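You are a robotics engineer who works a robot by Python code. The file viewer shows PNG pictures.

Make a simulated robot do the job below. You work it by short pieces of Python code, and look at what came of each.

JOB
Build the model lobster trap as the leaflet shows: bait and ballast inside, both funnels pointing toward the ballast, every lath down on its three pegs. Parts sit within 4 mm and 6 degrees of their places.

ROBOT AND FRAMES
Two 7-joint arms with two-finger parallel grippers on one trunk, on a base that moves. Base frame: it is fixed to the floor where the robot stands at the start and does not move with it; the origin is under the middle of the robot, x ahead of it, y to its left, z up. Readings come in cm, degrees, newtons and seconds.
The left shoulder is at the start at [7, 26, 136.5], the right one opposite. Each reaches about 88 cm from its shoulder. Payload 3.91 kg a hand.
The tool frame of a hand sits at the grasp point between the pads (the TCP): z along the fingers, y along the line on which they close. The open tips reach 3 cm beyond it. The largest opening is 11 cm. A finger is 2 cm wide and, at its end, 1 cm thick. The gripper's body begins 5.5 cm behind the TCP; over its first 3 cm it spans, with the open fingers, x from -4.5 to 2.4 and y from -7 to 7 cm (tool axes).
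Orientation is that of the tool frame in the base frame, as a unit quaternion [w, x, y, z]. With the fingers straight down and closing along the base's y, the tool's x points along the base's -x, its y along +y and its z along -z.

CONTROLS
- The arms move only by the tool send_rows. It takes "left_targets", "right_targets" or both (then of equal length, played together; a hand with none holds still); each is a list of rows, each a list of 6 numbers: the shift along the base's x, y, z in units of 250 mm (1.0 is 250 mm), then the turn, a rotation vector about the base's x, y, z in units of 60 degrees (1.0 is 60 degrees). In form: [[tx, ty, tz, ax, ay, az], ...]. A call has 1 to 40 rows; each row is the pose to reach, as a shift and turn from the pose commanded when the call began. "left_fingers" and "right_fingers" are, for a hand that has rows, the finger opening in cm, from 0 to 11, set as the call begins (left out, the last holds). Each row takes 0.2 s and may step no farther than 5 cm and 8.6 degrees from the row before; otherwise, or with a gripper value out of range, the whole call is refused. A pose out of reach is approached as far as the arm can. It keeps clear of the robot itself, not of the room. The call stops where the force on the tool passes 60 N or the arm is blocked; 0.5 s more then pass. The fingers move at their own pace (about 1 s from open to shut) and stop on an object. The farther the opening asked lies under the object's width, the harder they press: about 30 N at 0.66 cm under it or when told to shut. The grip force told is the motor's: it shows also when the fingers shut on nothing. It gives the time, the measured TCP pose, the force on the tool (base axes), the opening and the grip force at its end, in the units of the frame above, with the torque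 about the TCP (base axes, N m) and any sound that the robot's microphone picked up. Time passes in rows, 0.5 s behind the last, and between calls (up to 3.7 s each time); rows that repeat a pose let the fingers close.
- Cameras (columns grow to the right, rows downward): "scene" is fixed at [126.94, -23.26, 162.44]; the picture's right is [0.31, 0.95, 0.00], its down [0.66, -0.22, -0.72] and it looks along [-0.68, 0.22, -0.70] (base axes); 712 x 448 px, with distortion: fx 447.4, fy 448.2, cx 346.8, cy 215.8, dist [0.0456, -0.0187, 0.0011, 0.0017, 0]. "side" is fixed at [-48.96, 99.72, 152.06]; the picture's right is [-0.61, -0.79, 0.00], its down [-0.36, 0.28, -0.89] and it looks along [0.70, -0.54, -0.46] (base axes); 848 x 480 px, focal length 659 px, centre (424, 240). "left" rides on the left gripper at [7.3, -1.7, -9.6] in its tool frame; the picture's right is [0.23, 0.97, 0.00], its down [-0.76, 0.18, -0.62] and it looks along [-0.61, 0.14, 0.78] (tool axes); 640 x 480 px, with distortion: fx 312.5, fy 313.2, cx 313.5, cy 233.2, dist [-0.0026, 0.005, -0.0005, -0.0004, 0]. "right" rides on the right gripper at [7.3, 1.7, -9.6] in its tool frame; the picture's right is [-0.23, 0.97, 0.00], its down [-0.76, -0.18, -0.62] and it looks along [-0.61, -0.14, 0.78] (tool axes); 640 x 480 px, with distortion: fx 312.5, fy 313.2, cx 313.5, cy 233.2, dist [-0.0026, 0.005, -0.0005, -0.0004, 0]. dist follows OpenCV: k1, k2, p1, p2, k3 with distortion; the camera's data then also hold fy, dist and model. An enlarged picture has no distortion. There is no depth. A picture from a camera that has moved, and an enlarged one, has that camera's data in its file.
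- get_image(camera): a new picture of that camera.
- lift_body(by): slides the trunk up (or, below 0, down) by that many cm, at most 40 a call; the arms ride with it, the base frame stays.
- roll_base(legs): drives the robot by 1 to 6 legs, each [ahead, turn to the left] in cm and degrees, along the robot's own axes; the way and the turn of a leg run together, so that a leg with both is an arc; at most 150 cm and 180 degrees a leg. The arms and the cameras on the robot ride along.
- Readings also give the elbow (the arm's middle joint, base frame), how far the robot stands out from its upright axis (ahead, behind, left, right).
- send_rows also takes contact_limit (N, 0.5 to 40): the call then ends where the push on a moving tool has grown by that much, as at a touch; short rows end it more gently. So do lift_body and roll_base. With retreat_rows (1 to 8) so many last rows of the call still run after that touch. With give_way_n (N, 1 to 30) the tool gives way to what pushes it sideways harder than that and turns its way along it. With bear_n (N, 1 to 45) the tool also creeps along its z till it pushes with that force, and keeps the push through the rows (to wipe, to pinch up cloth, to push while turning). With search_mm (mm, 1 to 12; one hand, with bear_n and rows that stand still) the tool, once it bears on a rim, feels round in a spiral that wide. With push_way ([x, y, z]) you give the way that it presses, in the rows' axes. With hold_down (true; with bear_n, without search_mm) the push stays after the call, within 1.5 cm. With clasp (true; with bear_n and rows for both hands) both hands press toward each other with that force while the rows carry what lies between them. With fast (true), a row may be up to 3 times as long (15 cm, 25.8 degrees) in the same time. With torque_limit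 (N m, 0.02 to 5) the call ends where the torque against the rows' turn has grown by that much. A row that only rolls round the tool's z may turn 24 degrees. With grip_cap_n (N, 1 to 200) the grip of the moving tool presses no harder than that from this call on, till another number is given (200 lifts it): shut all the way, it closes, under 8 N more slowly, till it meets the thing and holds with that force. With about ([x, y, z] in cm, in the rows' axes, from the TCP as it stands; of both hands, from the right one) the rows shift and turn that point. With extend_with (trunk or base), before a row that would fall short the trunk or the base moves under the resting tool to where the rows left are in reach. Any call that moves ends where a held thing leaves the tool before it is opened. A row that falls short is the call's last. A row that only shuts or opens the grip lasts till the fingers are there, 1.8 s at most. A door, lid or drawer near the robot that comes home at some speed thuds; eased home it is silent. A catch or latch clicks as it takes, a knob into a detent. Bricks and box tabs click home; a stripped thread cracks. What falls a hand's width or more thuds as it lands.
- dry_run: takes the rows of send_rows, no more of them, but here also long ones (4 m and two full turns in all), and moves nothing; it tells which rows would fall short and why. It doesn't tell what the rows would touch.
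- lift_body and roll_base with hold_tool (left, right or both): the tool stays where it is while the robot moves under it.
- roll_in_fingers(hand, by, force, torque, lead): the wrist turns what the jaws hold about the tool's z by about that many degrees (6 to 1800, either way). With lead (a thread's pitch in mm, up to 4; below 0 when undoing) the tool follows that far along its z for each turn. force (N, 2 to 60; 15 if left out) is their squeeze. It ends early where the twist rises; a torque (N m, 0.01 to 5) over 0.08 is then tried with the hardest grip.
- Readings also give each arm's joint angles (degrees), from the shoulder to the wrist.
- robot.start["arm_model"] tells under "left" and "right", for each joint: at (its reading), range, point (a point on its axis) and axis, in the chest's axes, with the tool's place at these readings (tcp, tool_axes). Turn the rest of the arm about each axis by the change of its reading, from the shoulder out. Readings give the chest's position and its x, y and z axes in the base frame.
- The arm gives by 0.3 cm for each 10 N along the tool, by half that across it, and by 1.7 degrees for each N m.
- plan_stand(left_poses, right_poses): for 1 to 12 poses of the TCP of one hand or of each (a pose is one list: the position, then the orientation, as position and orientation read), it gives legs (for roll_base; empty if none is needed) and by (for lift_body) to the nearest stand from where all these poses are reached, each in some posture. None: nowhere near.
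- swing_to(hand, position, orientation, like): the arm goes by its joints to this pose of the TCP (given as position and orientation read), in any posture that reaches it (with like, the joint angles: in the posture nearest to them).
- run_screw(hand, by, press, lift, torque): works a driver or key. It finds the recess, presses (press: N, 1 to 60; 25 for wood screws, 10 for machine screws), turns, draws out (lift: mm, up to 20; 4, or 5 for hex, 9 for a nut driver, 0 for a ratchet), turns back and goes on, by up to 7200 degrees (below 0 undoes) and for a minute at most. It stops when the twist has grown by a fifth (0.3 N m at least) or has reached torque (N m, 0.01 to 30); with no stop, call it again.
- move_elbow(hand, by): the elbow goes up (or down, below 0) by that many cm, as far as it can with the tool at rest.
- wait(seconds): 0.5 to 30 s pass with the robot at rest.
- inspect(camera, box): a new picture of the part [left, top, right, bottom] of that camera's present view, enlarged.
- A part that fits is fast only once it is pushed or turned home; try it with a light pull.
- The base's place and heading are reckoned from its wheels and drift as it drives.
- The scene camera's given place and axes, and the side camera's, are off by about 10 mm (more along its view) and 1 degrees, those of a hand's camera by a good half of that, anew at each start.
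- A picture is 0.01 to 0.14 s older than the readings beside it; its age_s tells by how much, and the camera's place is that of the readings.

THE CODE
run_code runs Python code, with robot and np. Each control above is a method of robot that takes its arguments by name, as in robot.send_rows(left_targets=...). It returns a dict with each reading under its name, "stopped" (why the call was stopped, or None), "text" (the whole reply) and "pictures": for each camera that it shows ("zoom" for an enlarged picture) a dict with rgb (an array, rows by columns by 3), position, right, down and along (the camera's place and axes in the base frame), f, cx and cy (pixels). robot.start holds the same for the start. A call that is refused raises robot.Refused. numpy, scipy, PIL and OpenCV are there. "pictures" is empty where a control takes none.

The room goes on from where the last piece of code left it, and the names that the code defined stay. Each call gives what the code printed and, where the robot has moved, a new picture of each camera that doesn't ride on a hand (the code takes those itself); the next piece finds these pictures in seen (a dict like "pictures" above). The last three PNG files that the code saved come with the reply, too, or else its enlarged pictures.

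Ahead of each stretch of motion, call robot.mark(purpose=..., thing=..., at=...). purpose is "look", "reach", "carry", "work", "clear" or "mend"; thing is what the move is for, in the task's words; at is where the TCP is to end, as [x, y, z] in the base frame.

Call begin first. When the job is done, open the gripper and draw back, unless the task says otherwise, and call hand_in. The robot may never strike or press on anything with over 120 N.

Request:
begin()

```text
The code runs in /workdir/runs/start0.
time_s: 0.0
left_position: [43.84, 40.49, 119.47]
left_orientation: [-0.001, 0.0, 1.0, 0.0]
left_wrist_force: [-1.1, -0.6, -0.5]
left_moment: [0.01, 0.0, 0.03]
left_gripper_width: 10.99
left_grip_force: 0.1
left_joint angles: [-35.4, 135.7, 23.5, 120.1, -53.5, 20.6, 150.5]
left_elbow: [25.27, 51.63, 157.45]
right_position: [42.71, -43.04, 113.34]
right_orientation: [0.001, 0.0, 1.0, -0.001]
right_wrist_force: [-0.8, 0.9, 0.5]
right_moment: [0.02, 0.01, 0.02]
right_gripper_width: 11.01
right_grip_force: 0.0
right_joint angles: [-45.5, 126.9, 28.6, 119.6, -58.1, 10.8, 145.7]
right_elbow: [26.08, -55.44, 151.2]
trunk travel left (down, up): [-87.5, 6.5]
robot x, y, heading: [-0.09, 0.2, -0.1]
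stands out: [49.0, 28.4, 59.9, 63.8]
chest position: [0.03, 0.01, 136.26]
chest axes: [[1.0, 0.0, -0.0001], [0.0, 1.0, 0.0], [0.0001, 0.0, 1.0]]
at 0 s; pictures: scene, side
```

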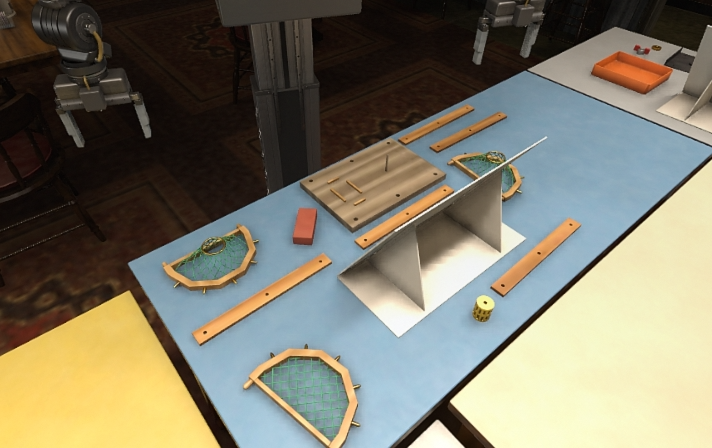

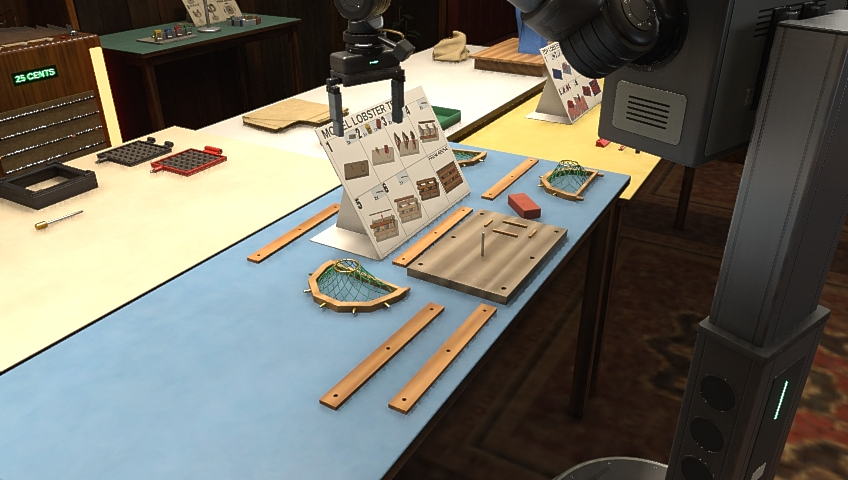

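```python
from PIL import Image
import cv2
print(robot.start.keys())
print({k:(v if k!='rgb' else v.shape) for k,v in robot.start['pictures']['side'].items()})
print({k:(v if k!='rgb' else v.shape) for k,v in robot.start['pictures']['scene'].items()})
r=robot.inspect(camera='side', box=[310,80,480,265])
z=r['pictures']['zoom']
print({k:(v if k!='rgb' else v.shape) for k,v in z.items()})
Image.fromarray(z['rgb']).save('leaf.png')
print(robot.start['arm_model'])
```

```text
dict_keys(['stopped', 'text', 'time_s', 'left_position', 'left_orientation', 'left_wrist_force', 'left_moment', 'left_gripper_width', 'left_grip_force', 'left_joint angles', 'left_elbow', 'right_position', 'right_orientation', 'right_wrist_force', 'right_moment', 'right_gripper_width', 'right_grip_force', 'right_joint angles', 'right_elbow', 'trunk travel left (down, up)', 'robot x, y, heading', 'stands out', 'chest position', 'chest axes', 'pictures', 'arm_model'])
{'position': array([-48.96,  99.72, 152.06]), 'right': array([-0.6107, -0.7919,  0.    ]), 'down': array([-0.3613,  0.2786, -0.8899]), 'along': array([ 0.7047, -0.5434, -0.4562]), 'f': 659.4, 'cx': 424.0, 'cy': 240.0, 'age_s': 0.022, 'rgb': (480, 848, 3)}
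{'position': array([126.94, -23.26, 162.44]), 'right': array([0.3133, 0.9497, 0.    ]), 'down': array([ 0.6624, -0.2185, -0.7166]), 'along': array([-0.6805,  0.2245, -0.6975]), 'f': 447.4, 'cx': 346.8, 'cy': 215.8, 'fy': 448.2, 'dist': array([ 0.0456, -0.0187,  0.0011,  0.0017,  0.    ]), 'model': 'radial', 'age_s': 0.02, 'rgb': (448, 712, 3)}
{'position': array([-48.96,  99.72, 152.06]), 'right': array([-0.6107, -0.7919,  0.    ]), 'down': array([-0.3613,  0.2786, -0.8899]), 'along': array([ 0.7047, -0.5434, -0.4562]), 'f': 1710.9, 'cx': 499.2, 'cy': 415.1, 'age_s': 0.022, 'rgb': (480, 848, 3)}
{'left': {'at': [-35.36, 135.71, 23.47, 120.13, -53.55, 20.65, 150.5], 'range': [[-66.0, 170.0], [-23.0, 147.0], [-147.0, 147.0], [2.0, 144.0], [-84.0, 84.0], [-115.0, 115.0], [-172.0, 172.0]], 'point': [[6.98, 18.78, 0.01], [6.98, 26.02, 0.01], [11.68, 33.95, 6.63], [25.47, 51.56, 21.16], [41.42, 39.13, 9.35], [43.79, 40.47, 2.09], [43.79, 40.47, -3.41]], 'axis': [[0.0, -1.0, 0.0], [0.8156, 0.0, -0.5786], [-0.4141, -0.6983, -0.5838], [-0.0458, 0.6565, -0.7529], [-0.8145, -0.4609, -0.3523], [-0.4924, 0.8704, -0.0002], [0.0002, 0.0004, 1.0]], 'slides': [False, False, False, False, False, False, False], 'tcp': [43.79, 40.47, -16.91], 'tool_axes': [[-1.0, 0.0, 0.0002], [0.0, 1.0, -0.0004], [-0.0002, -0.0004, -1.0]]}, 'right': {'at': [-45.47, 126.93, 28.6, 119.59, -58.14, 10.83, 145.74], 'range': [[-66.0, 170.0], [-23.0, 147.0], [-147.0, 147.0], [2.0, 144.0], [-84.0, 84.0], [-115.0, 115.0], [-172.0, 172.0]], 'point': [[6.98, -18.78, 0.01], [6.98, -26.01, 0.01], [11.84, -35.09, 4.79], [25.94, -55.37, 14.85], [41.48, -42.12, 3.39], [42.69, -42.95, -4.22], [42.7, -42.96, -9.72]], 'axis': [[0.0, -1.0, 0.0], [-0.7013, 0.0, 0.7128], [0.4283, -0.7993, 0.4214], [0.1645, 0.5276, 0.8334], [0.8112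, -0.553, 0.1899], [0.5634, 0.8262, -0.0009], [0.0013, -0.0019, -1.0]], 'slides': [False, False, False, False, False, False, False], 'tcp': [42.72, -42.99, -23.22], 'tool_axes': [[-1.0, 0.0006, -0.0013], [0.0006, 1.0, -0.0019], [0.0013, -0.0019, -1.0]]}}
at 0 s; pictures: leaf.png
```

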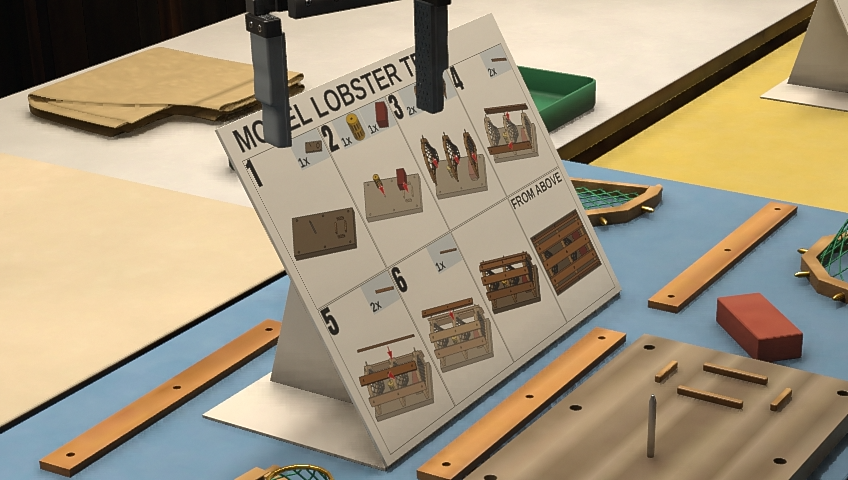

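```python
def zoom(cam, box, name=None):
    r=robot.inspect(camera=cam, box=[int(b) for b in box])
    z=r['pictures']['zoom']
    if name: Image.fromarray(z['rgb']).save(name)
    return z
def shot(cam,name=None):
    r=robot.get_image(camera=cam)
    z=r['pictures'][cam]
    if name: Image.fromarray(z['rgb']).save(name)
    return z
z1=zoom('side',[325,105,445,185],'a.png')
z2=zoom('side',[350,160,475,250],'b.png')
L0=shot('left'); R0=shot('right')
Image.fromarray(np.hstack([L0['rgb'],R0['rgb']])).save('c.png')
print({k:v for k,v in L0.items() if k!='rgb'})
print({k:v for k,v in R0.items() if k!='rgb'})
```

```text
{'position': array([ 36.59,  38.78, 129.21]), 'right': array([-0.2266,  0.974 , -0.0021]), 'down': array([0.7631, 0.1789, 0.6211]), 'along': array([ 0.6053,  0.1391, -0.7838]), 'f': 312.5, 'cx': 313.5, 'cy': 233.2, 'fy': 313.2, 'dist': array([-0.0026,  0.005 , -0.0005, -0.0004,  0.    ]), 'model': 'radial', 'age_s': 0.038}
{'position': array([ 35.62, -41.16, 122.78]), 'right': array([2.262e-01, 9.741e-01, 9.000e-04]), 'down': array([ 0.76  , -0.1771,  0.6254]), 'along': array([ 0.6094, -0.1408, -0.7803]), 'f': 312.5, 'cx': 313.5, 'cy': 233.2, 'fy': 313.2, 'dist': array([-0.0026,  0.005 , -0.0005, -0.0004,  0.    ]), 'model': 'radial', 'age_s': 0.044}
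at 0 s; pictures: a.png, b.png, c.png
```

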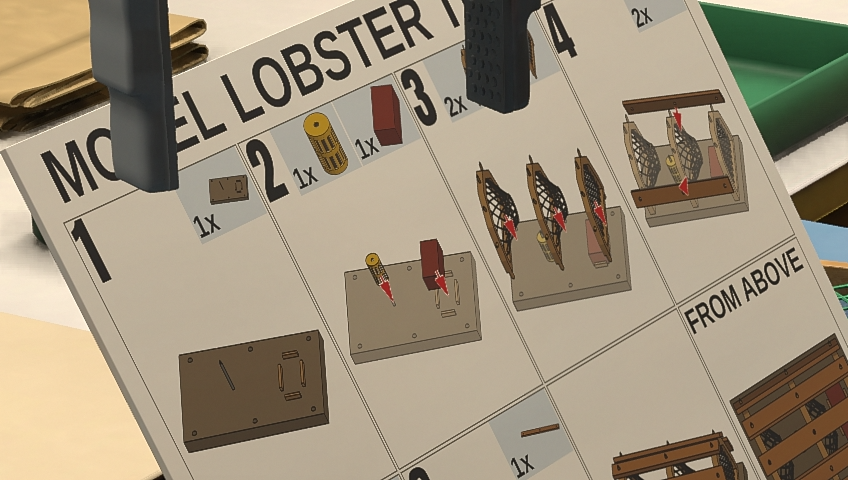

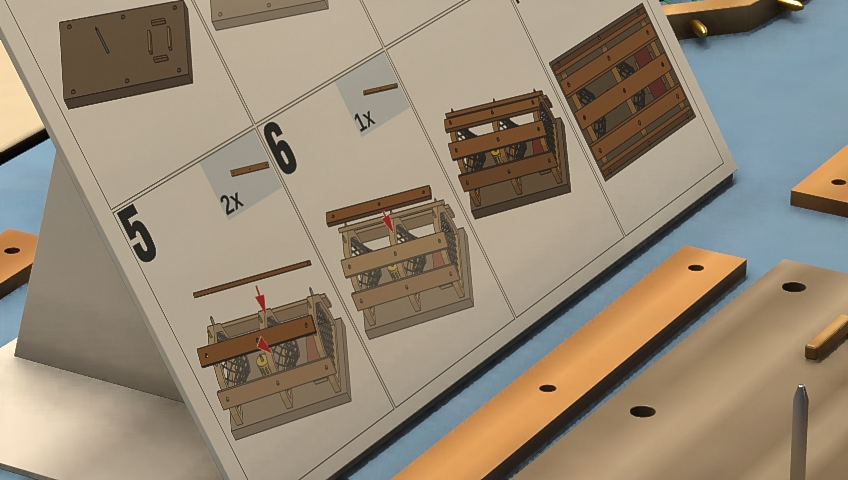

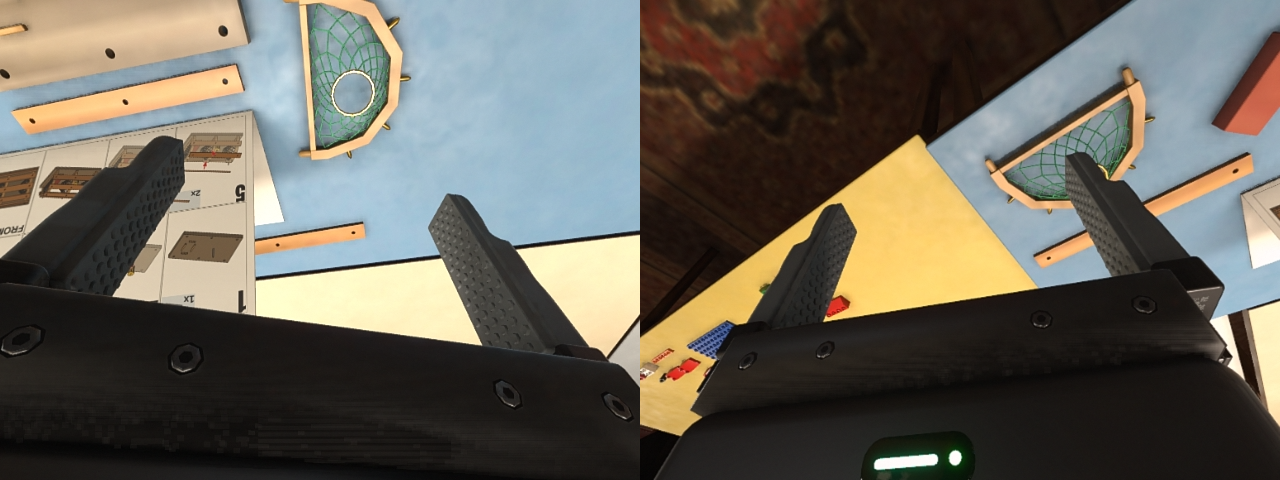

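```python
z1=zoom('side',[385,115,425,160],'a.png')
z2=zoom('side',[410,105,450,150],'b.png')
z3=zoom('side',[408,155,472,207],'c.png')
```

```text
at 0 s; pictures: a.png, b.png, c.png
```

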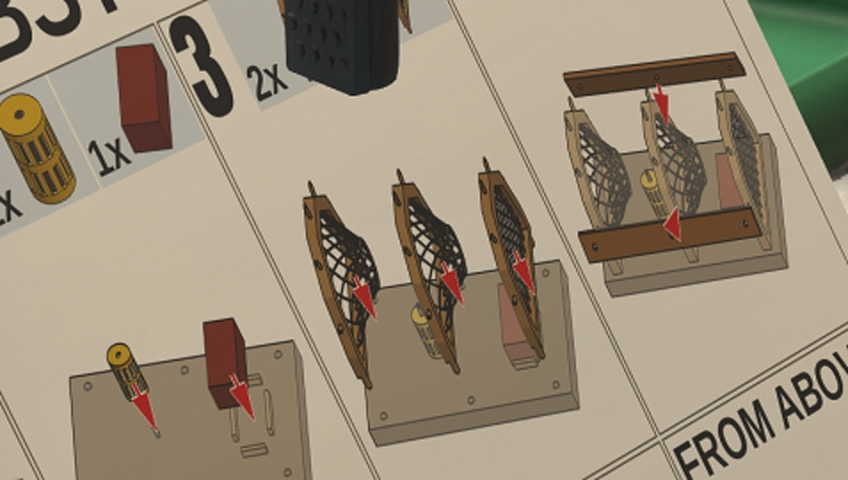

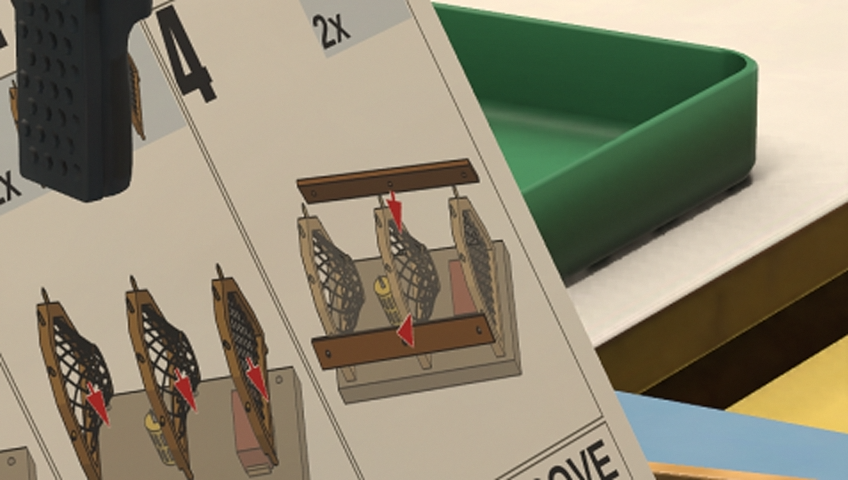

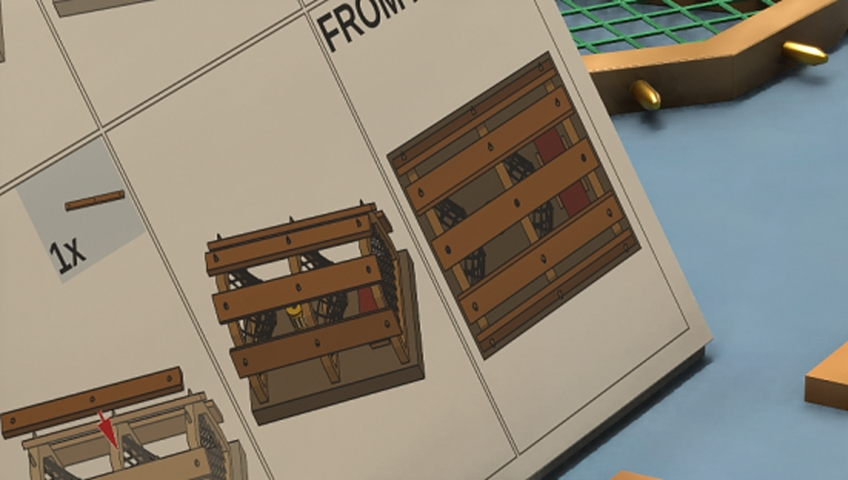

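```python
z1=zoom('scene',[290,125,460,240],'a.png')
z2=zoom('scene',[150,205,330,310],'b.png')
z3=zoom('scene',[225,335,385,448],'c.png')
```

```text
at 0 s; pictures: a.png, b.png, c.png
```

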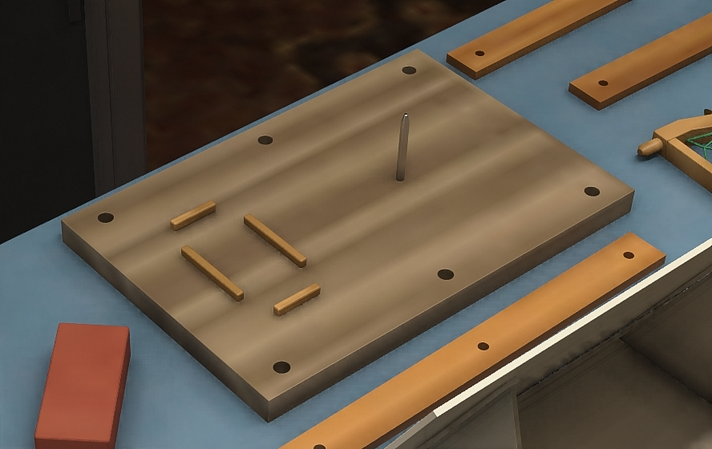

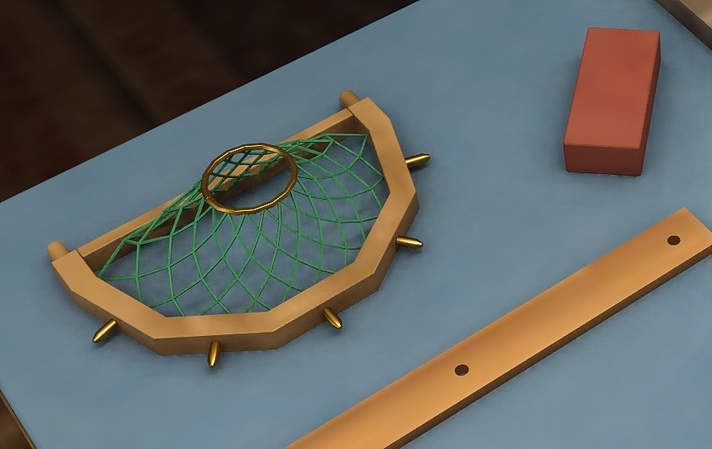

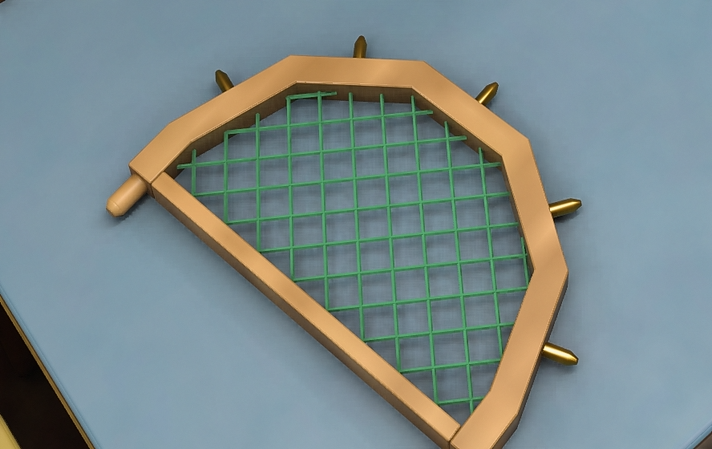

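```python
z1=zoom('side',[295,245,420,325],'a.png')
z2=zoom('side',[400,195,580,310],'b.png')
z3=zoom('left',[240,0,460,165],'c.png')
```

```text
at 0 s; pictures: a.png, b.png, c.png
```

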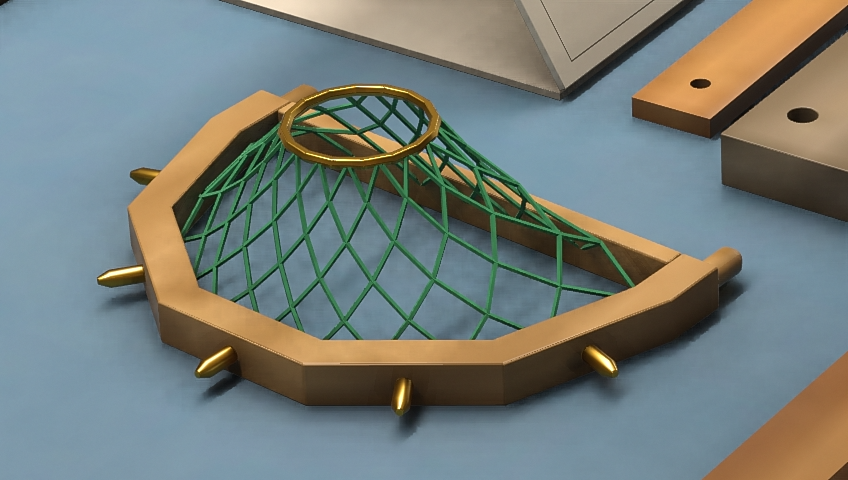

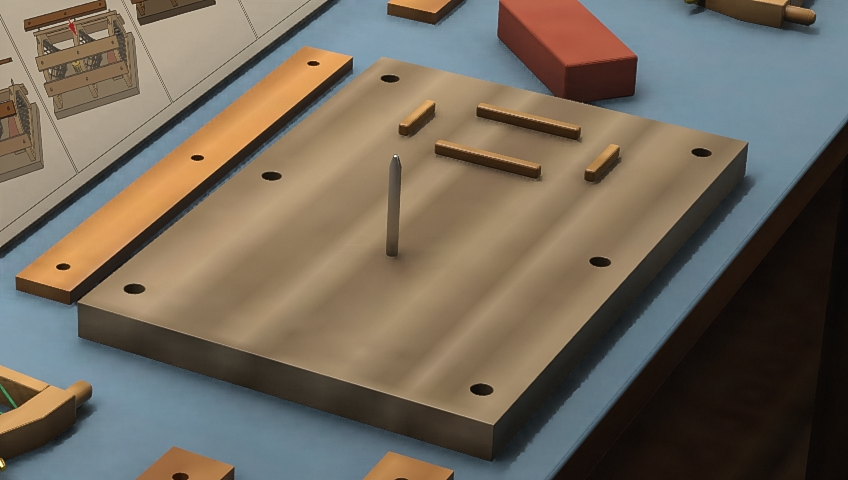

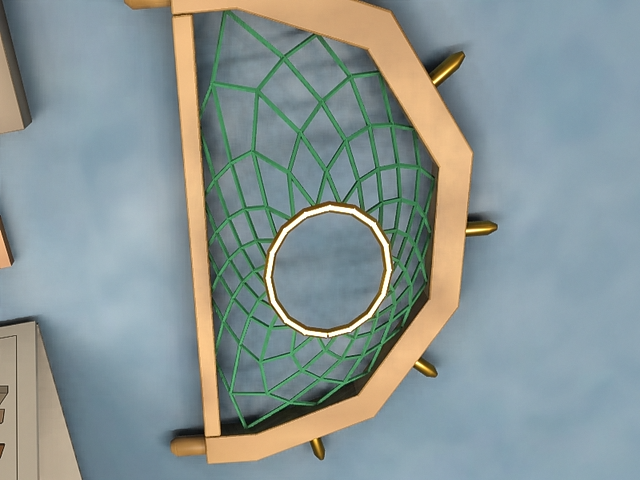

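```python
from scipy.spatial.transform import Rotation as Rot
from scipy.optimize import least_squares
np.set_printoptions(precision=2, suppress=True, linewidth=160)
def camR(p): 
    M=np.array([p['right'],p['down'],p['along']],float).T
    u,s,vt=np.linalg.svd(M); return u@vt
def nrm(p,u,v):
    fy=p.get('fy',p['f'])
    if 'dist' in p and p['dist'] is not None:
        K=np.array([[p['f'],0,p['cx']],[0,fy,p['cy']],[0,0,1.]])
        q=cv2.undistortPoints(np.array([[[u,v]]],float),K,np.array(p['dist'],float))[0,0]
        return np.array([q[0],q[1],1.])
    return np.array([(u-p['cx'])/p['f'],(v-p['cy'])/fy,1.])
def ray(p,u,v):
    d=camR(p)@nrm(p,u,v); return np.array(p['position'],float), d/np.linalg.norm(d)
def tri(rays):
    A=np.zeros((3,3));b=np.zeros(3)
    for o,d in rays:
        M=np.eye(3)-np.outer(d,d);A+=M;b+=M@o
    x=np.linalg.solve(A,b)
    return x,[np.linalg.norm(np.cross(x-o,d)) for o,d in rays]
def onz(p,u,v,z):
    o,d=ray(p,u,v); return o+d*(z-o[2])/d[2]
sc_base=zoom('scene',[290,125,460,240]); sd_base=zoom('side',[400,195,580,310])
print({k:v for k,v in sc_base.items() if k!='rgb'})
pairs={'hNR':((105.5,217.5),(701.5,152.5)),'hNM':((265,140),(600,261.5)),'hNL':((409,70),(481.5,389.5)),
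'hFR':((281.5,367.5),(389.5,78.5)),'hFM':((445.5,274.5),(271.5,176)),'hFL':((591.5,191.5),(134,289)),
'spike':((405.5,114),(396,156)),'l3L':((628.5,255),(63,267)),'l3M':((483,346),(197.5,157.5))}
for k,(a,b) in pairs.items():
    print(k,*tri([ray(sc_base,*a),ray(sd_base,*b)]))
```

```text
{'position': array([126.94, -23.26, 162.44]), 'right': array([0.31, 0.95, 0.  ]), 'down': array([ 0.66, -0.22, -0.72]), 'along': array([-0.68,  0.22, -0.7 ]), 'f': 1752.1, 'cx': 246.4, 'cy': 354.3, 'age_s': 0.02}
hNR [37.29 -3.85 86.66] [np.float64(0.17500347972563585), np.float64(0.1750034797256539)]
hNM [32.29  9.12 86.51] [np.float64(0.2554226172732038), np.float64(0.2554226172732112)]
hNL [27.28 22.1  86.35] [np.float64(0.333044417630636), np.float64(0.3330444176306481)]
hFR [54.62  2.78 86.57] [np.float64(0.10479628715235005), np.float64(0.1047962871523548)]
hFM [49.61 15.75 86.42] [np.float64(0.1860998030052294), np.float64(0.18609980300520818)]
hFL [44.64 28.72 86.25] [np.float64(0.22279743257051576), np.float64(0.22279743257053675)]
spike [39.28 16.68 91.92] [np.float64(0.2509190111830328), np.float64(0.25091901118303284)]
l3L [50.3  28.87 85.08] [np.float64(0.19503235755942977), np.float64(0.19503235755943238)]
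l3M [55.52 15.97 85.25] [np.float64(0.14685367733301333), np.float64(0.1468536773330127)]
at 0 s; pictures: 016_zoom.png, 017_zoom.png
```

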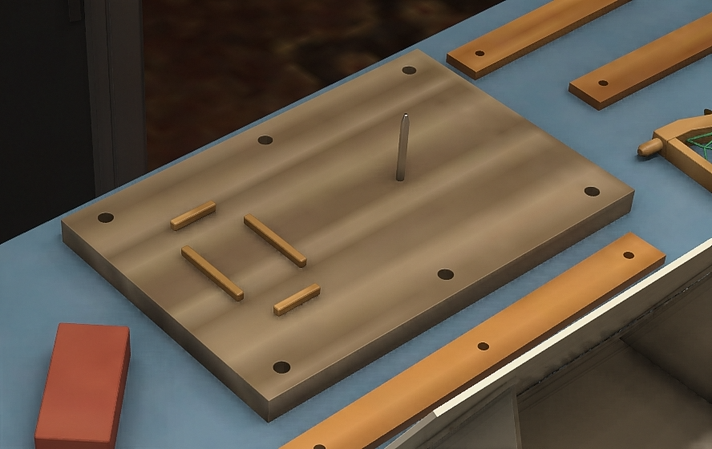

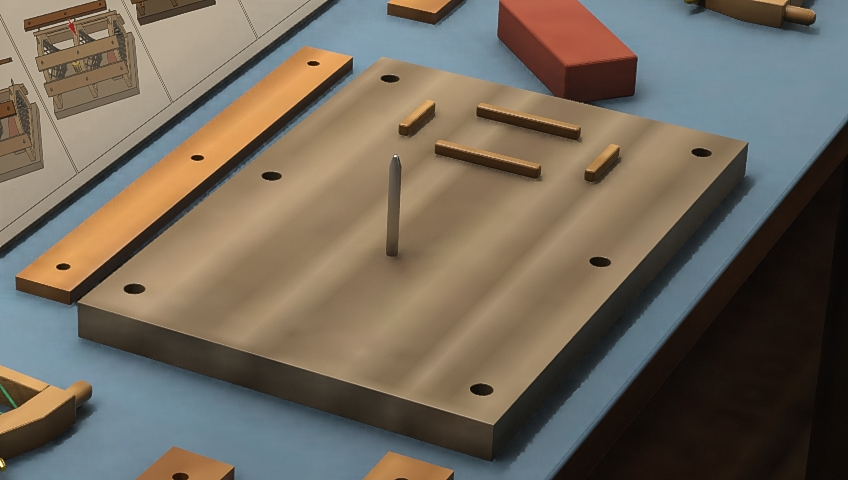

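```python
SC=robot.start['pictures']['scene']; SD=robot.start['pictures']['side']
def proj(p,X):
    X=np.atleast_2d(np.array(X,float)); c=(X-np.array(p['position']))@camR(p)
    x=c[:,0]/c[:,2]; y=c[:,1]/c[:,2]
    if 'dist' in p and p['dist'] is not None:
        k1,k2,p1,p2,k3=p['dist']; r2=x*x+y*y; f=1+k1*r2+k2*r2**2+k3*r2**3
        x,y=x*f+2*p1*x*y+p2*(r2+2*x*x), y*f+p1*(r2+2*y*y)+2*p2*x*y
    return np.c_[p['f']*x+p['cx'],p.get('fy',p['f'])*y+p['cy']]
pts={'l1':[(404,138),(437,123),(468,108)],'l2':[(434,146),(469,131),(502,116)],'l3':[(367,242),(408,216),(446,191)],
'l4':[(204,334),(267,294),(324,262)],'l5':[(502,288),(539,253),(572,224)]}
for k,v in pts.items(): print(k,[onz(SC,*q,85.2) for q in v])
for k,q,z in [('bait',(485,302),89),('brick',(304,224),87),('tableNR',(128,263),84.4),('tableNL',(527,71),84.4),('tableFL',(710,147),84.4),('tableF',(400,440),84.4),
   ('leafFR',(398,336),84.4),('leafFL',(525,238),84.4),('leafNR',(339,274),84.4)]:
    print(k,onz(SC,*q,z))
print('leaf top L',tri([ray(SC,547,137),ray(SD,314,130)]))
print('leaf NL',onz(SD,381,260,84.4),'NR',onz(SD,471,193,84.4))
z1=zoom('scene',[45,60,165,150],'a.png')
z2=zoom('scene',[455,0,565,70],'b.png')
z3=zoom('side',[310,55,430,145],'c.png')
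```

```text
l1 [array([25.18, 28.4 , 85.2 ]), array([20.94, 41.41, 85.2 ]), array([16.13, 54.89, 85.2 ])]
l2 [array([31.73, 35.09, 85.2 ]), array([28.05, 48.62, 85.2 ]), array([23.88, 62.63, 85.2 ])]
l3 [array([61.37,  3.34, 85.2 ]), array([56.38, 15.94, 85.2 ]), array([50.88, 29.15, 85.2 ])]
l4 [array([ 74.01, -34.96,  85.2 ]), array([ 68.59, -21.62,  85.2 ]), array([64.03, -7.88, 85.2 ])]
l5 [array([82.52, 25.85, 85.2 ]), array([76.59, 39.08, 85.2 ]), array([71.15, 52.06, 85.2 ])]
bait [86.61 18.46 89.  ]
brick [52.8 -9.5 87. ]
tableNR [ 49.77 -49.45  84.4 ]
tableNL [-0.97 88.74 84.4 ]
tableFL [ 56.49 110.32  84.4 ]
tableF [103.44  -6.36  84.4 ]
leafFR [85.83  0.82 84.4 ]
leafFL [71.08 39.46 84.4 ]
leafNR [67.7  -5.53 84.4 ]
leaf top L (array([ 67.57,  38.28, 110.73]), [np.float64(0.09523772351531906), np.float64(0.09523772351533338)])
leaf NL [53.75 32.04 84.4 ] NR [69.36 -7.03 84.4 ]
at 0 s; pictures: a.png, b.png, c.png
```

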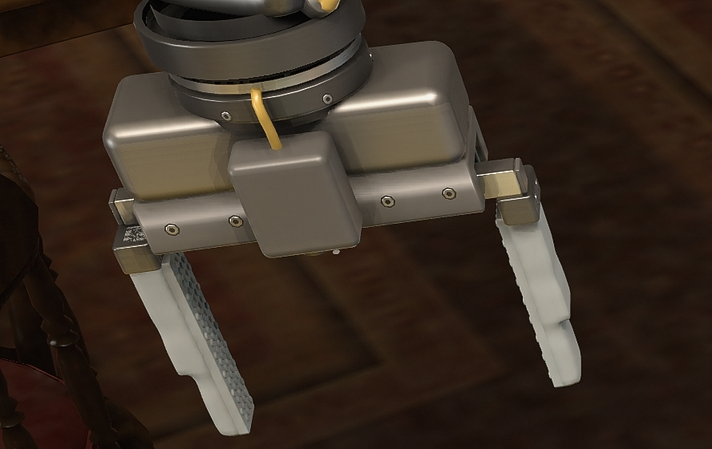

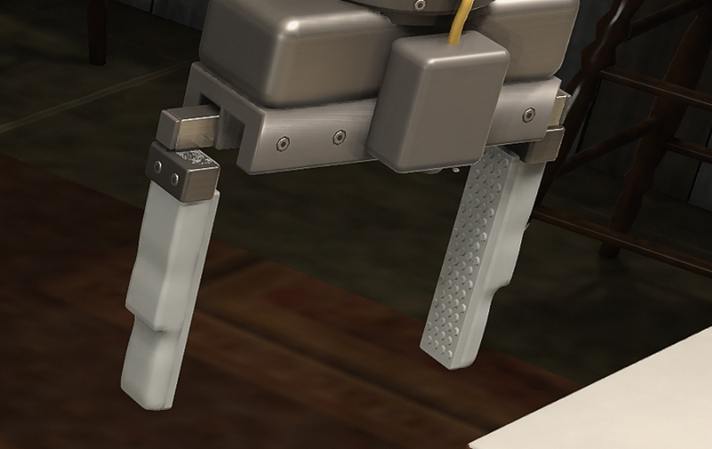

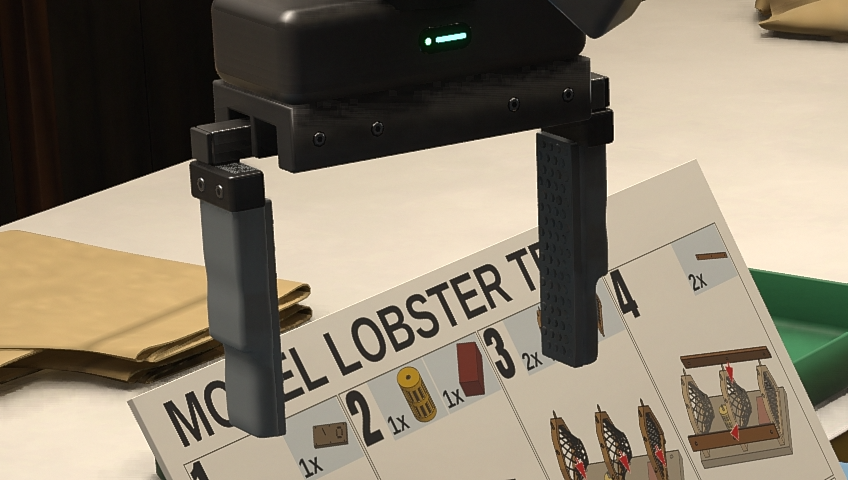

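```python
SZ={'scene':(712,448),'side':(848,480),'left':(640,480),'right':(640,480)}
def meta(p): return {k:v for k,v in p.items() if k!='rgb'}
def zoom_at(cam,full,X,mag=6):
    W,H=SZ[cam]; u,v=proj(full,X)[0]
    w,h=W/mag,H/mag
    l=min(max(u-w/2,0),W-w); t=min(max(v-h/2,0),H-h)
    return zoom(cam,[l,t,l+w,t+h])
def find_hole(z,uv,rad,win=None,thr=None):
    # hole = region unlike the surrounding face
    img=z['rgb'].astype(np.float32); H,W=img.shape[:2]
    win=int(win or rad*5)
    u,v=int(uv[0]),int(uv[1])
    x0,y0=max(u-win,0),max(v-win,0); x1,y1=min(u+win,W),min(v+win,H)
    c=img[y0:y1,x0:x1]
    R=cv2.GaussianBlur(c[...,0],(0,0),0.8)
    k=int(rad*2.6)|1
    bg=cv2.morphologyEx(R,cv2.MORPH_CLOSE,cv2.getStructuringElement(cv2.MORPH_ELLIPSE,(k,k)))
    d=(bg-R)/np.maximum(bg,1)
    m=(d>(thr or 0.25)).astype(np.uint8)
    n,lab,st,cen=cv2.connectedComponentsWithStats(m)
    best=None
    for i in range(1,n):
        a=st[i,4]
        if a<0.25*np.pi*rad*rad*0.4 or a>3*np.pi*rad*rad: continue
        cn,_=cv2.findContours((lab==i).astype(np.uint8),cv2.RETR_EXTERNAL,cv2.CHAIN_APPROX_NONE)
        hull=cv2.convexHull(cn[0]); 
        if len(cn[0])<6: continue
        M=cv2.moments(hull)
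        if M['m00']<=0: continue
        e=cv2.fitEllipse(cn[0])
        if max(e[1])>3.2*rad: continue
        cc=np.array([M['m10']/M['m00']+x0,M['m01']/M['m00']+y0])
        dd=np.linalg.norm(cc-uv)
        if best is None or dd<best[0]: best=(dd,cc,e[1])
    return best
def crop(z,uv,s=50,out=160,mark=True):
    img=z['rgb']; M=np.array([[out/(2*s),0,out/2-uv[0]*out/(2*s)],[0,out/(2*s),out/2-uv[1]*out/(2*s)]])
    c=cv2.warpAffine(img,M,(out,out),flags=cv2.INTER_CUBIC)
    if mark: cv2.drawMarker(c,(out//2,out//2),(255,0,255),cv2.MARKER_CROSS,8,1)
    return c
def sheet(tiles,name,nc=8):
    if not tiles: return
    h,w=tiles[0].shape[:2]
    while len(tiles)%nc: tiles.append(np.zeros((h,w,3),np.uint8))
    Image.fromarray(np.vstack([np.hstack(tiles[i:i+nc]) for i in range(0,len(tiles),nc)])).save(name)
P={'hNR':[37.29,-3.85,86.66],'hNM':[32.29,9.12,86.5],'hNL':[27.28,22.1,86.35],'hFR':[54.62,2.78,86.57],'hFM':[49.61,15.75,86.42],'hFL':[44.64,28.72,86.25]}
sdp={'l1':[(484,310),(450,355),(404,402)],'l2':[(434,308),(388,348),(335,395)],'l3':[(466,210),(441,233),(408,259)],'l4':[(532,160),(512,176),(491,194)],'l5':[(334,207),(299,231),(258,255)]}
for k in pts:
    for i,s in enumerate('RML'):
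        x,e=tri([ray(SC,*pts[k][i]),ray(SD,*sdp[k][i])]); P[k+s]=x; print(k+s,x,np.round(e,2))
P={k:np.array(v,float) for k,v in P.items()}
```

```text
l1R [25.21 28.47 85.17] [0.08 0.08]
l1M [19.56 41.83 84.39] [0.36 0.36]
l1L [14.85 55.08 84.54] [0.59 0.59]
l2R [31.54 35.25 85.02] [0.04 0.04]
l2M [27.21 48.97 84.63] [0.21 0.21]
l2L [22.78 62.62 84.58] [0.73 0.73]
l3R [60.89  2.88 85.2 ] [0.63 0.63]
l3M [55.5  15.41 84.92] [0.9 0.9]
l3L [50.18 28.6  85.01] [0.85 0.85]
l4R [ 74.45 -34.84  85.8 ] [0.03 0.03]
l4M [ 69.06 -21.59  85.75] [0.06 0.06]
l4L [63.86 -8.29 85.49] [0.5 0.5]
l5R [82.42 26.26 84.87] [0.21 0.21]
l5M [76.26 39.48 84.69] [0.01 0.01]
l5L [70.94 52.2  84.94] [0.11 0.11]
at 0 s; pictures: none, as the robot has not moved
```

```python
OBS=[]  # (cam, picmeta, point id, u, v, sigma_px)
def observe(cam,full,names,rad_cm=None,mag=6,store=True,skip=(),projf=None,thr=None):
    tiles=[];out=[]
    W,H=SZ[cam]
    for n in names:
        if n in skip: continue
        X=P[n]; Xp=X if projf is None else projf(X)
        c=(Xp-full['position'])@camR(full)
        if c[2]<1: continue
        u,v=proj(full,Xp)[0]
        if not(4<u<W-4 and 4<v<H-4): continue
        z=zoom_at(cam,full,Xp,mag); uv=proj(z,Xp)[0]
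        rc=rad_cm or (0.5 if n[0]=='h' else 0.36)
        rad=z['f']*rc/c[2]
        b=find_hole(z,uv,rad,thr=thr)
        if b is None: 
            t=crop(z,uv,rad*4,mark=False); cv2.putText(t,n+' none',(2,14),0,0.5,(255,255,255),1); tiles.append(t); continue
        t=crop(z,b[1],rad*2.5); cv2.putText(t,f'{cam[:2]} {n} {b[0]:.0f}',(2,14),0,0.5,(255,255,255),1); tiles.append(t)
        out.append((cam,meta(z),n,b[1][0],b[1][1],1.0))
    return out,tiles
T=[];O={}
for cam,full in [('scene',SC),('side',SD),('left',L0),('right',R0)]:
    o,t=observe(cam,full,list(P)); O[cam]=o; T+=t
sheet(T,'a.png',nc=10)
Image.new('RGB',(8,8)).save('b.png')
```

```text
at 0 s; pictures: a.png, b.png
```

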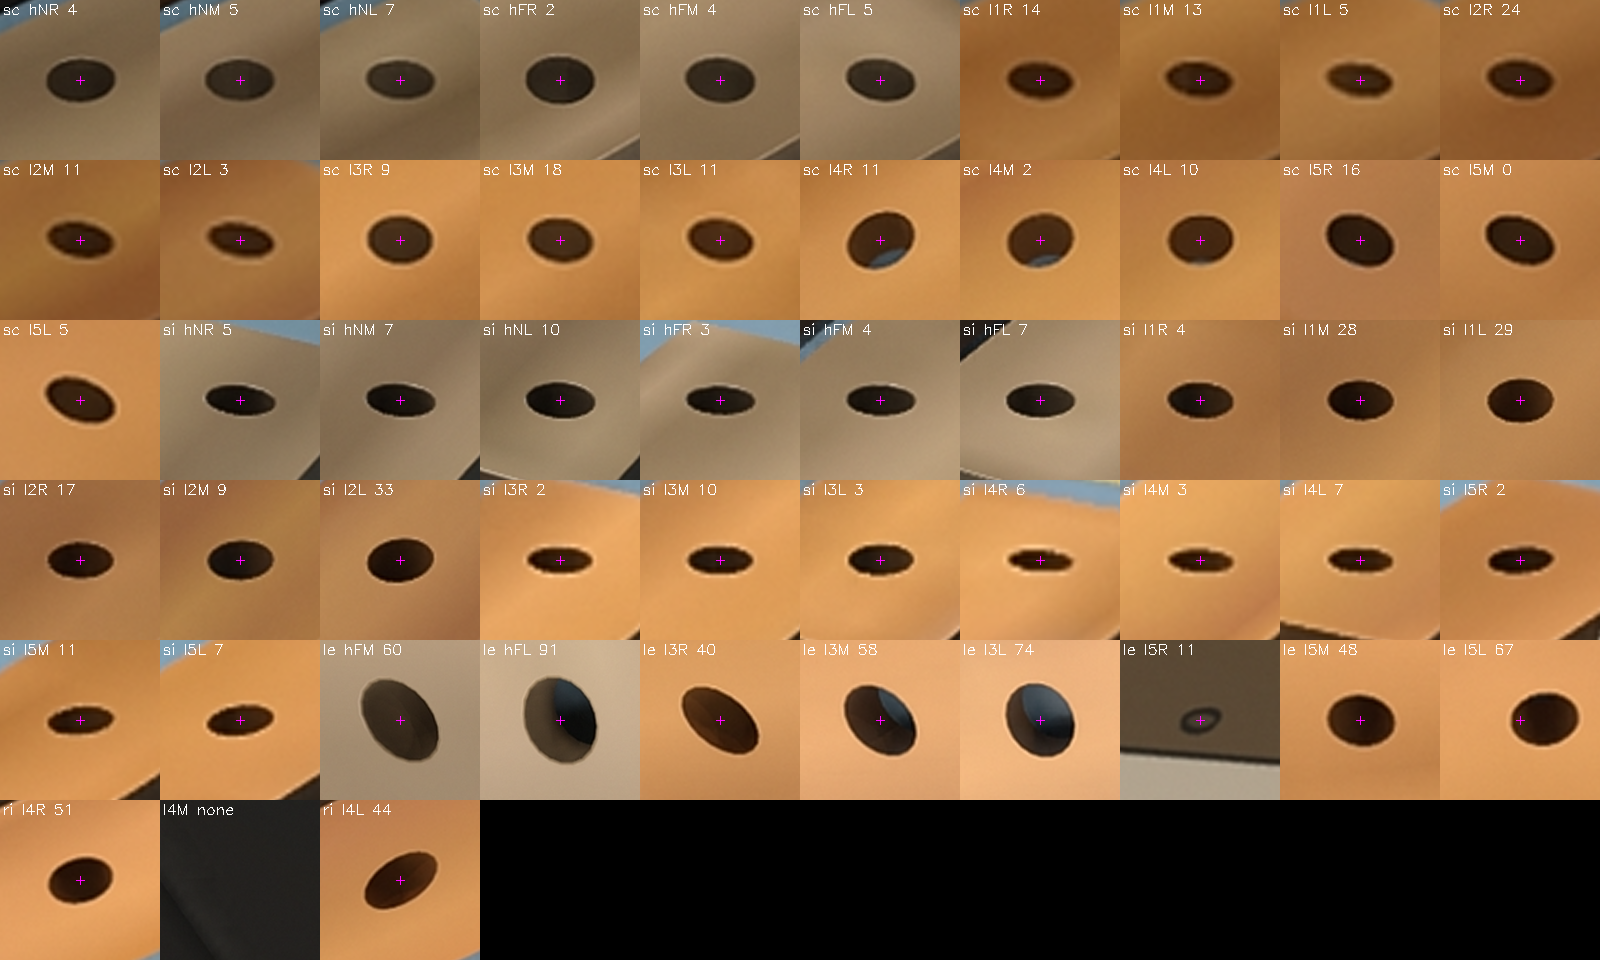

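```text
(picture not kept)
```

```python
for cam in O:
    OBS+= [o for o in O[cam] if not(cam=='left' and o[2] in('l5R','l5L'))]
def pose_of(r,h):
    q=r[h+'_orientation']; return np.array(r[h+'_position'],float), Rot.from_quat([q[1],q[2],q[3],q[0]]).as_matrix()
ST=robot.start
def overlay(z,X,name=None,col=(255,0,255),lines=None,img=None):
    im=z['rgb'].copy() if img is None else img
    uv=proj(z,X)
    for u,v in uv:
        if abs(u)<5000 and abs(v)<5000: cv2.drawMarker(im,(int(round(u)),int(round(v))),col,cv2.MARKER_CROSS,9,1)
    if lines:
        for a,b in lines:
            if np.abs(uv[[a,b]]).max()<20000: cv2.line(im,tuple(np.round(uv[a]*16).astype(int)),tuple(np.round(uv[b]*16).astype(int)),col,1,cv2.LINE_AA,4)
    if name: Image.fromarray(im).save(name)
    return im
def fingerpts(w):
    out=[]
    for s in(-1,1):
        for x in(-1,1):
            for y in(0,1): out.append([x,s*(w/2+y),3])
    return np.array(out,float)
ims=[]
for cam,full in(('left',L0),('right',R0)):
    p,R=pose_of(ST,cam); X=p+fingerpts(11)@R.T
    row=[]
    for s in(0,4):
        z=zoom_at(cam,full,X[s:s+4].mean(0),6); row.append(overlay(z,X))
    ims.append(np.hstack(row))
Image.fromarray(np.vstack(ims)).save('a.png')
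ims=[]
for cam,full,h in(('scene',SC,'left'),('scene',SC,'right'),('side',SD,'left')):
    p,R=pose_of(ST,h); X=p+fingerpts(11)@R.T
    z=zoom_at(cam,full,p+R@[0,0,-2],6); im=overlay(z,X); 
    globals()['zf_'+cam+'_'+h]=z
    ims.append(im)
Image.fromarray(np.vstack(ims[:2])).save('b.png');Image.fromarray(ims[2]).save('c.png')
```

```text
at 0 s; pictures: a.png, b.png, c.png
```

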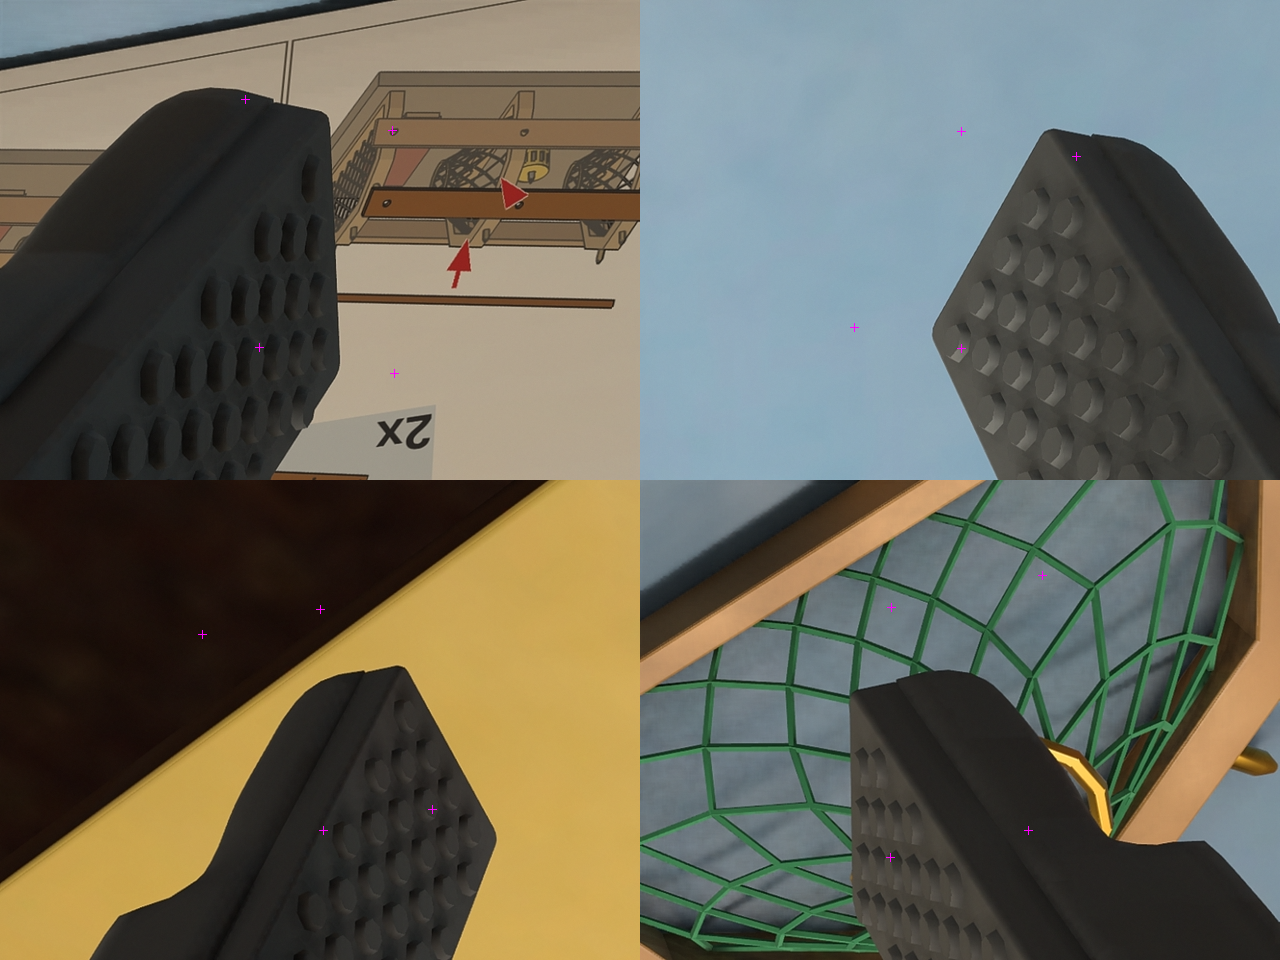

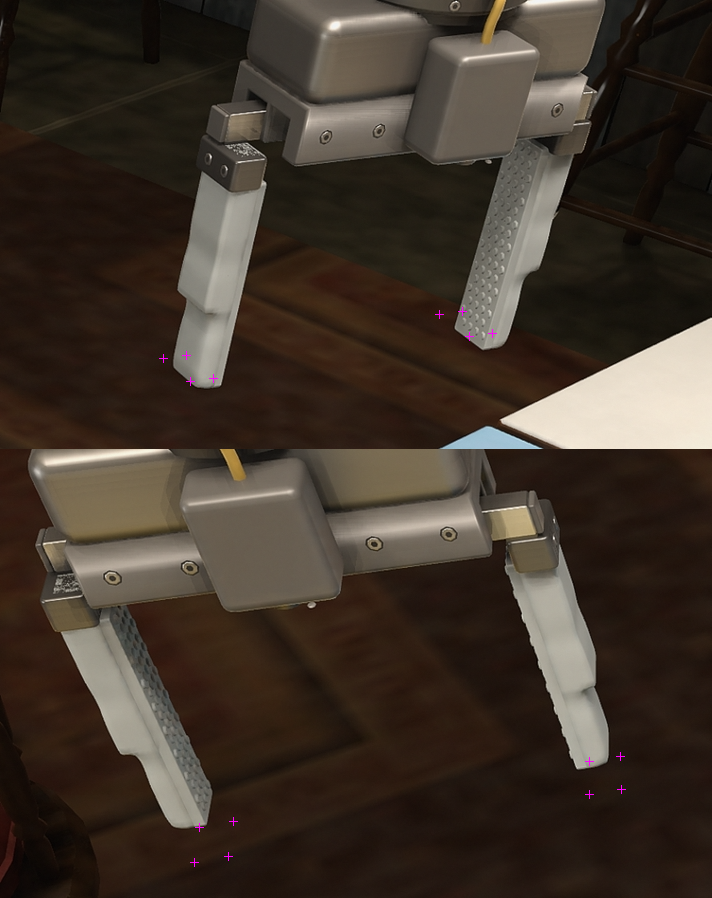

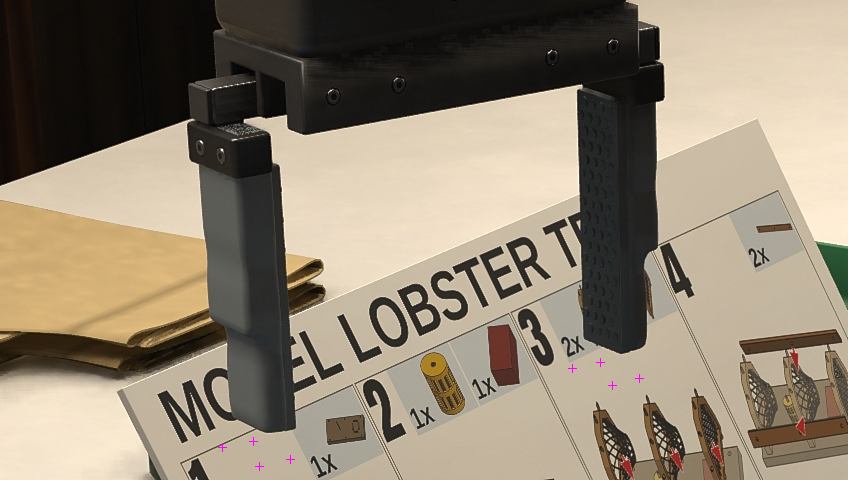

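```python
zs={}
tiles=[]
for cam,lst in(('left',[(22,341),(185,357),(507,393),(620,406)]),('right',[(107,361),(185,349),(402,318),(503,304)])):
    for i,(u,v) in enumerate(lst):
        l=min(max(u-53,0),640-107); z=zoom(cam,[l,v-40,l+107,v+40]); zs[cam,i]=z
        im=z['rgb'].astype(float); im=np.clip((im/255)**0.6*255,0,255).astype(np.uint8)
        im=np.ascontiguousarray(im)
        for g in range(0,640,40): cv2.line(im,(g,0),(g,479),(0,90,0),1)
        for g in range(0,480,40): cv2.line(im,(0,g),(639,g),(0,90,0),1)
        tiles.append(im)
sheet(tiles[:4],'a.png',2); sheet(tiles[4:],'b.png',2)
zt={}
for cam,full in(('left',L0),('right',R0)):
    p,R=pose_of(ST,cam); X=p+fingerpts(11)@R.T
    for s in(0,4): zt[cam,s]=zoom_at(cam,full,X[s:s+4].mean(0),6)
```

```text
at 0 s; pictures: a.png, b.png
```

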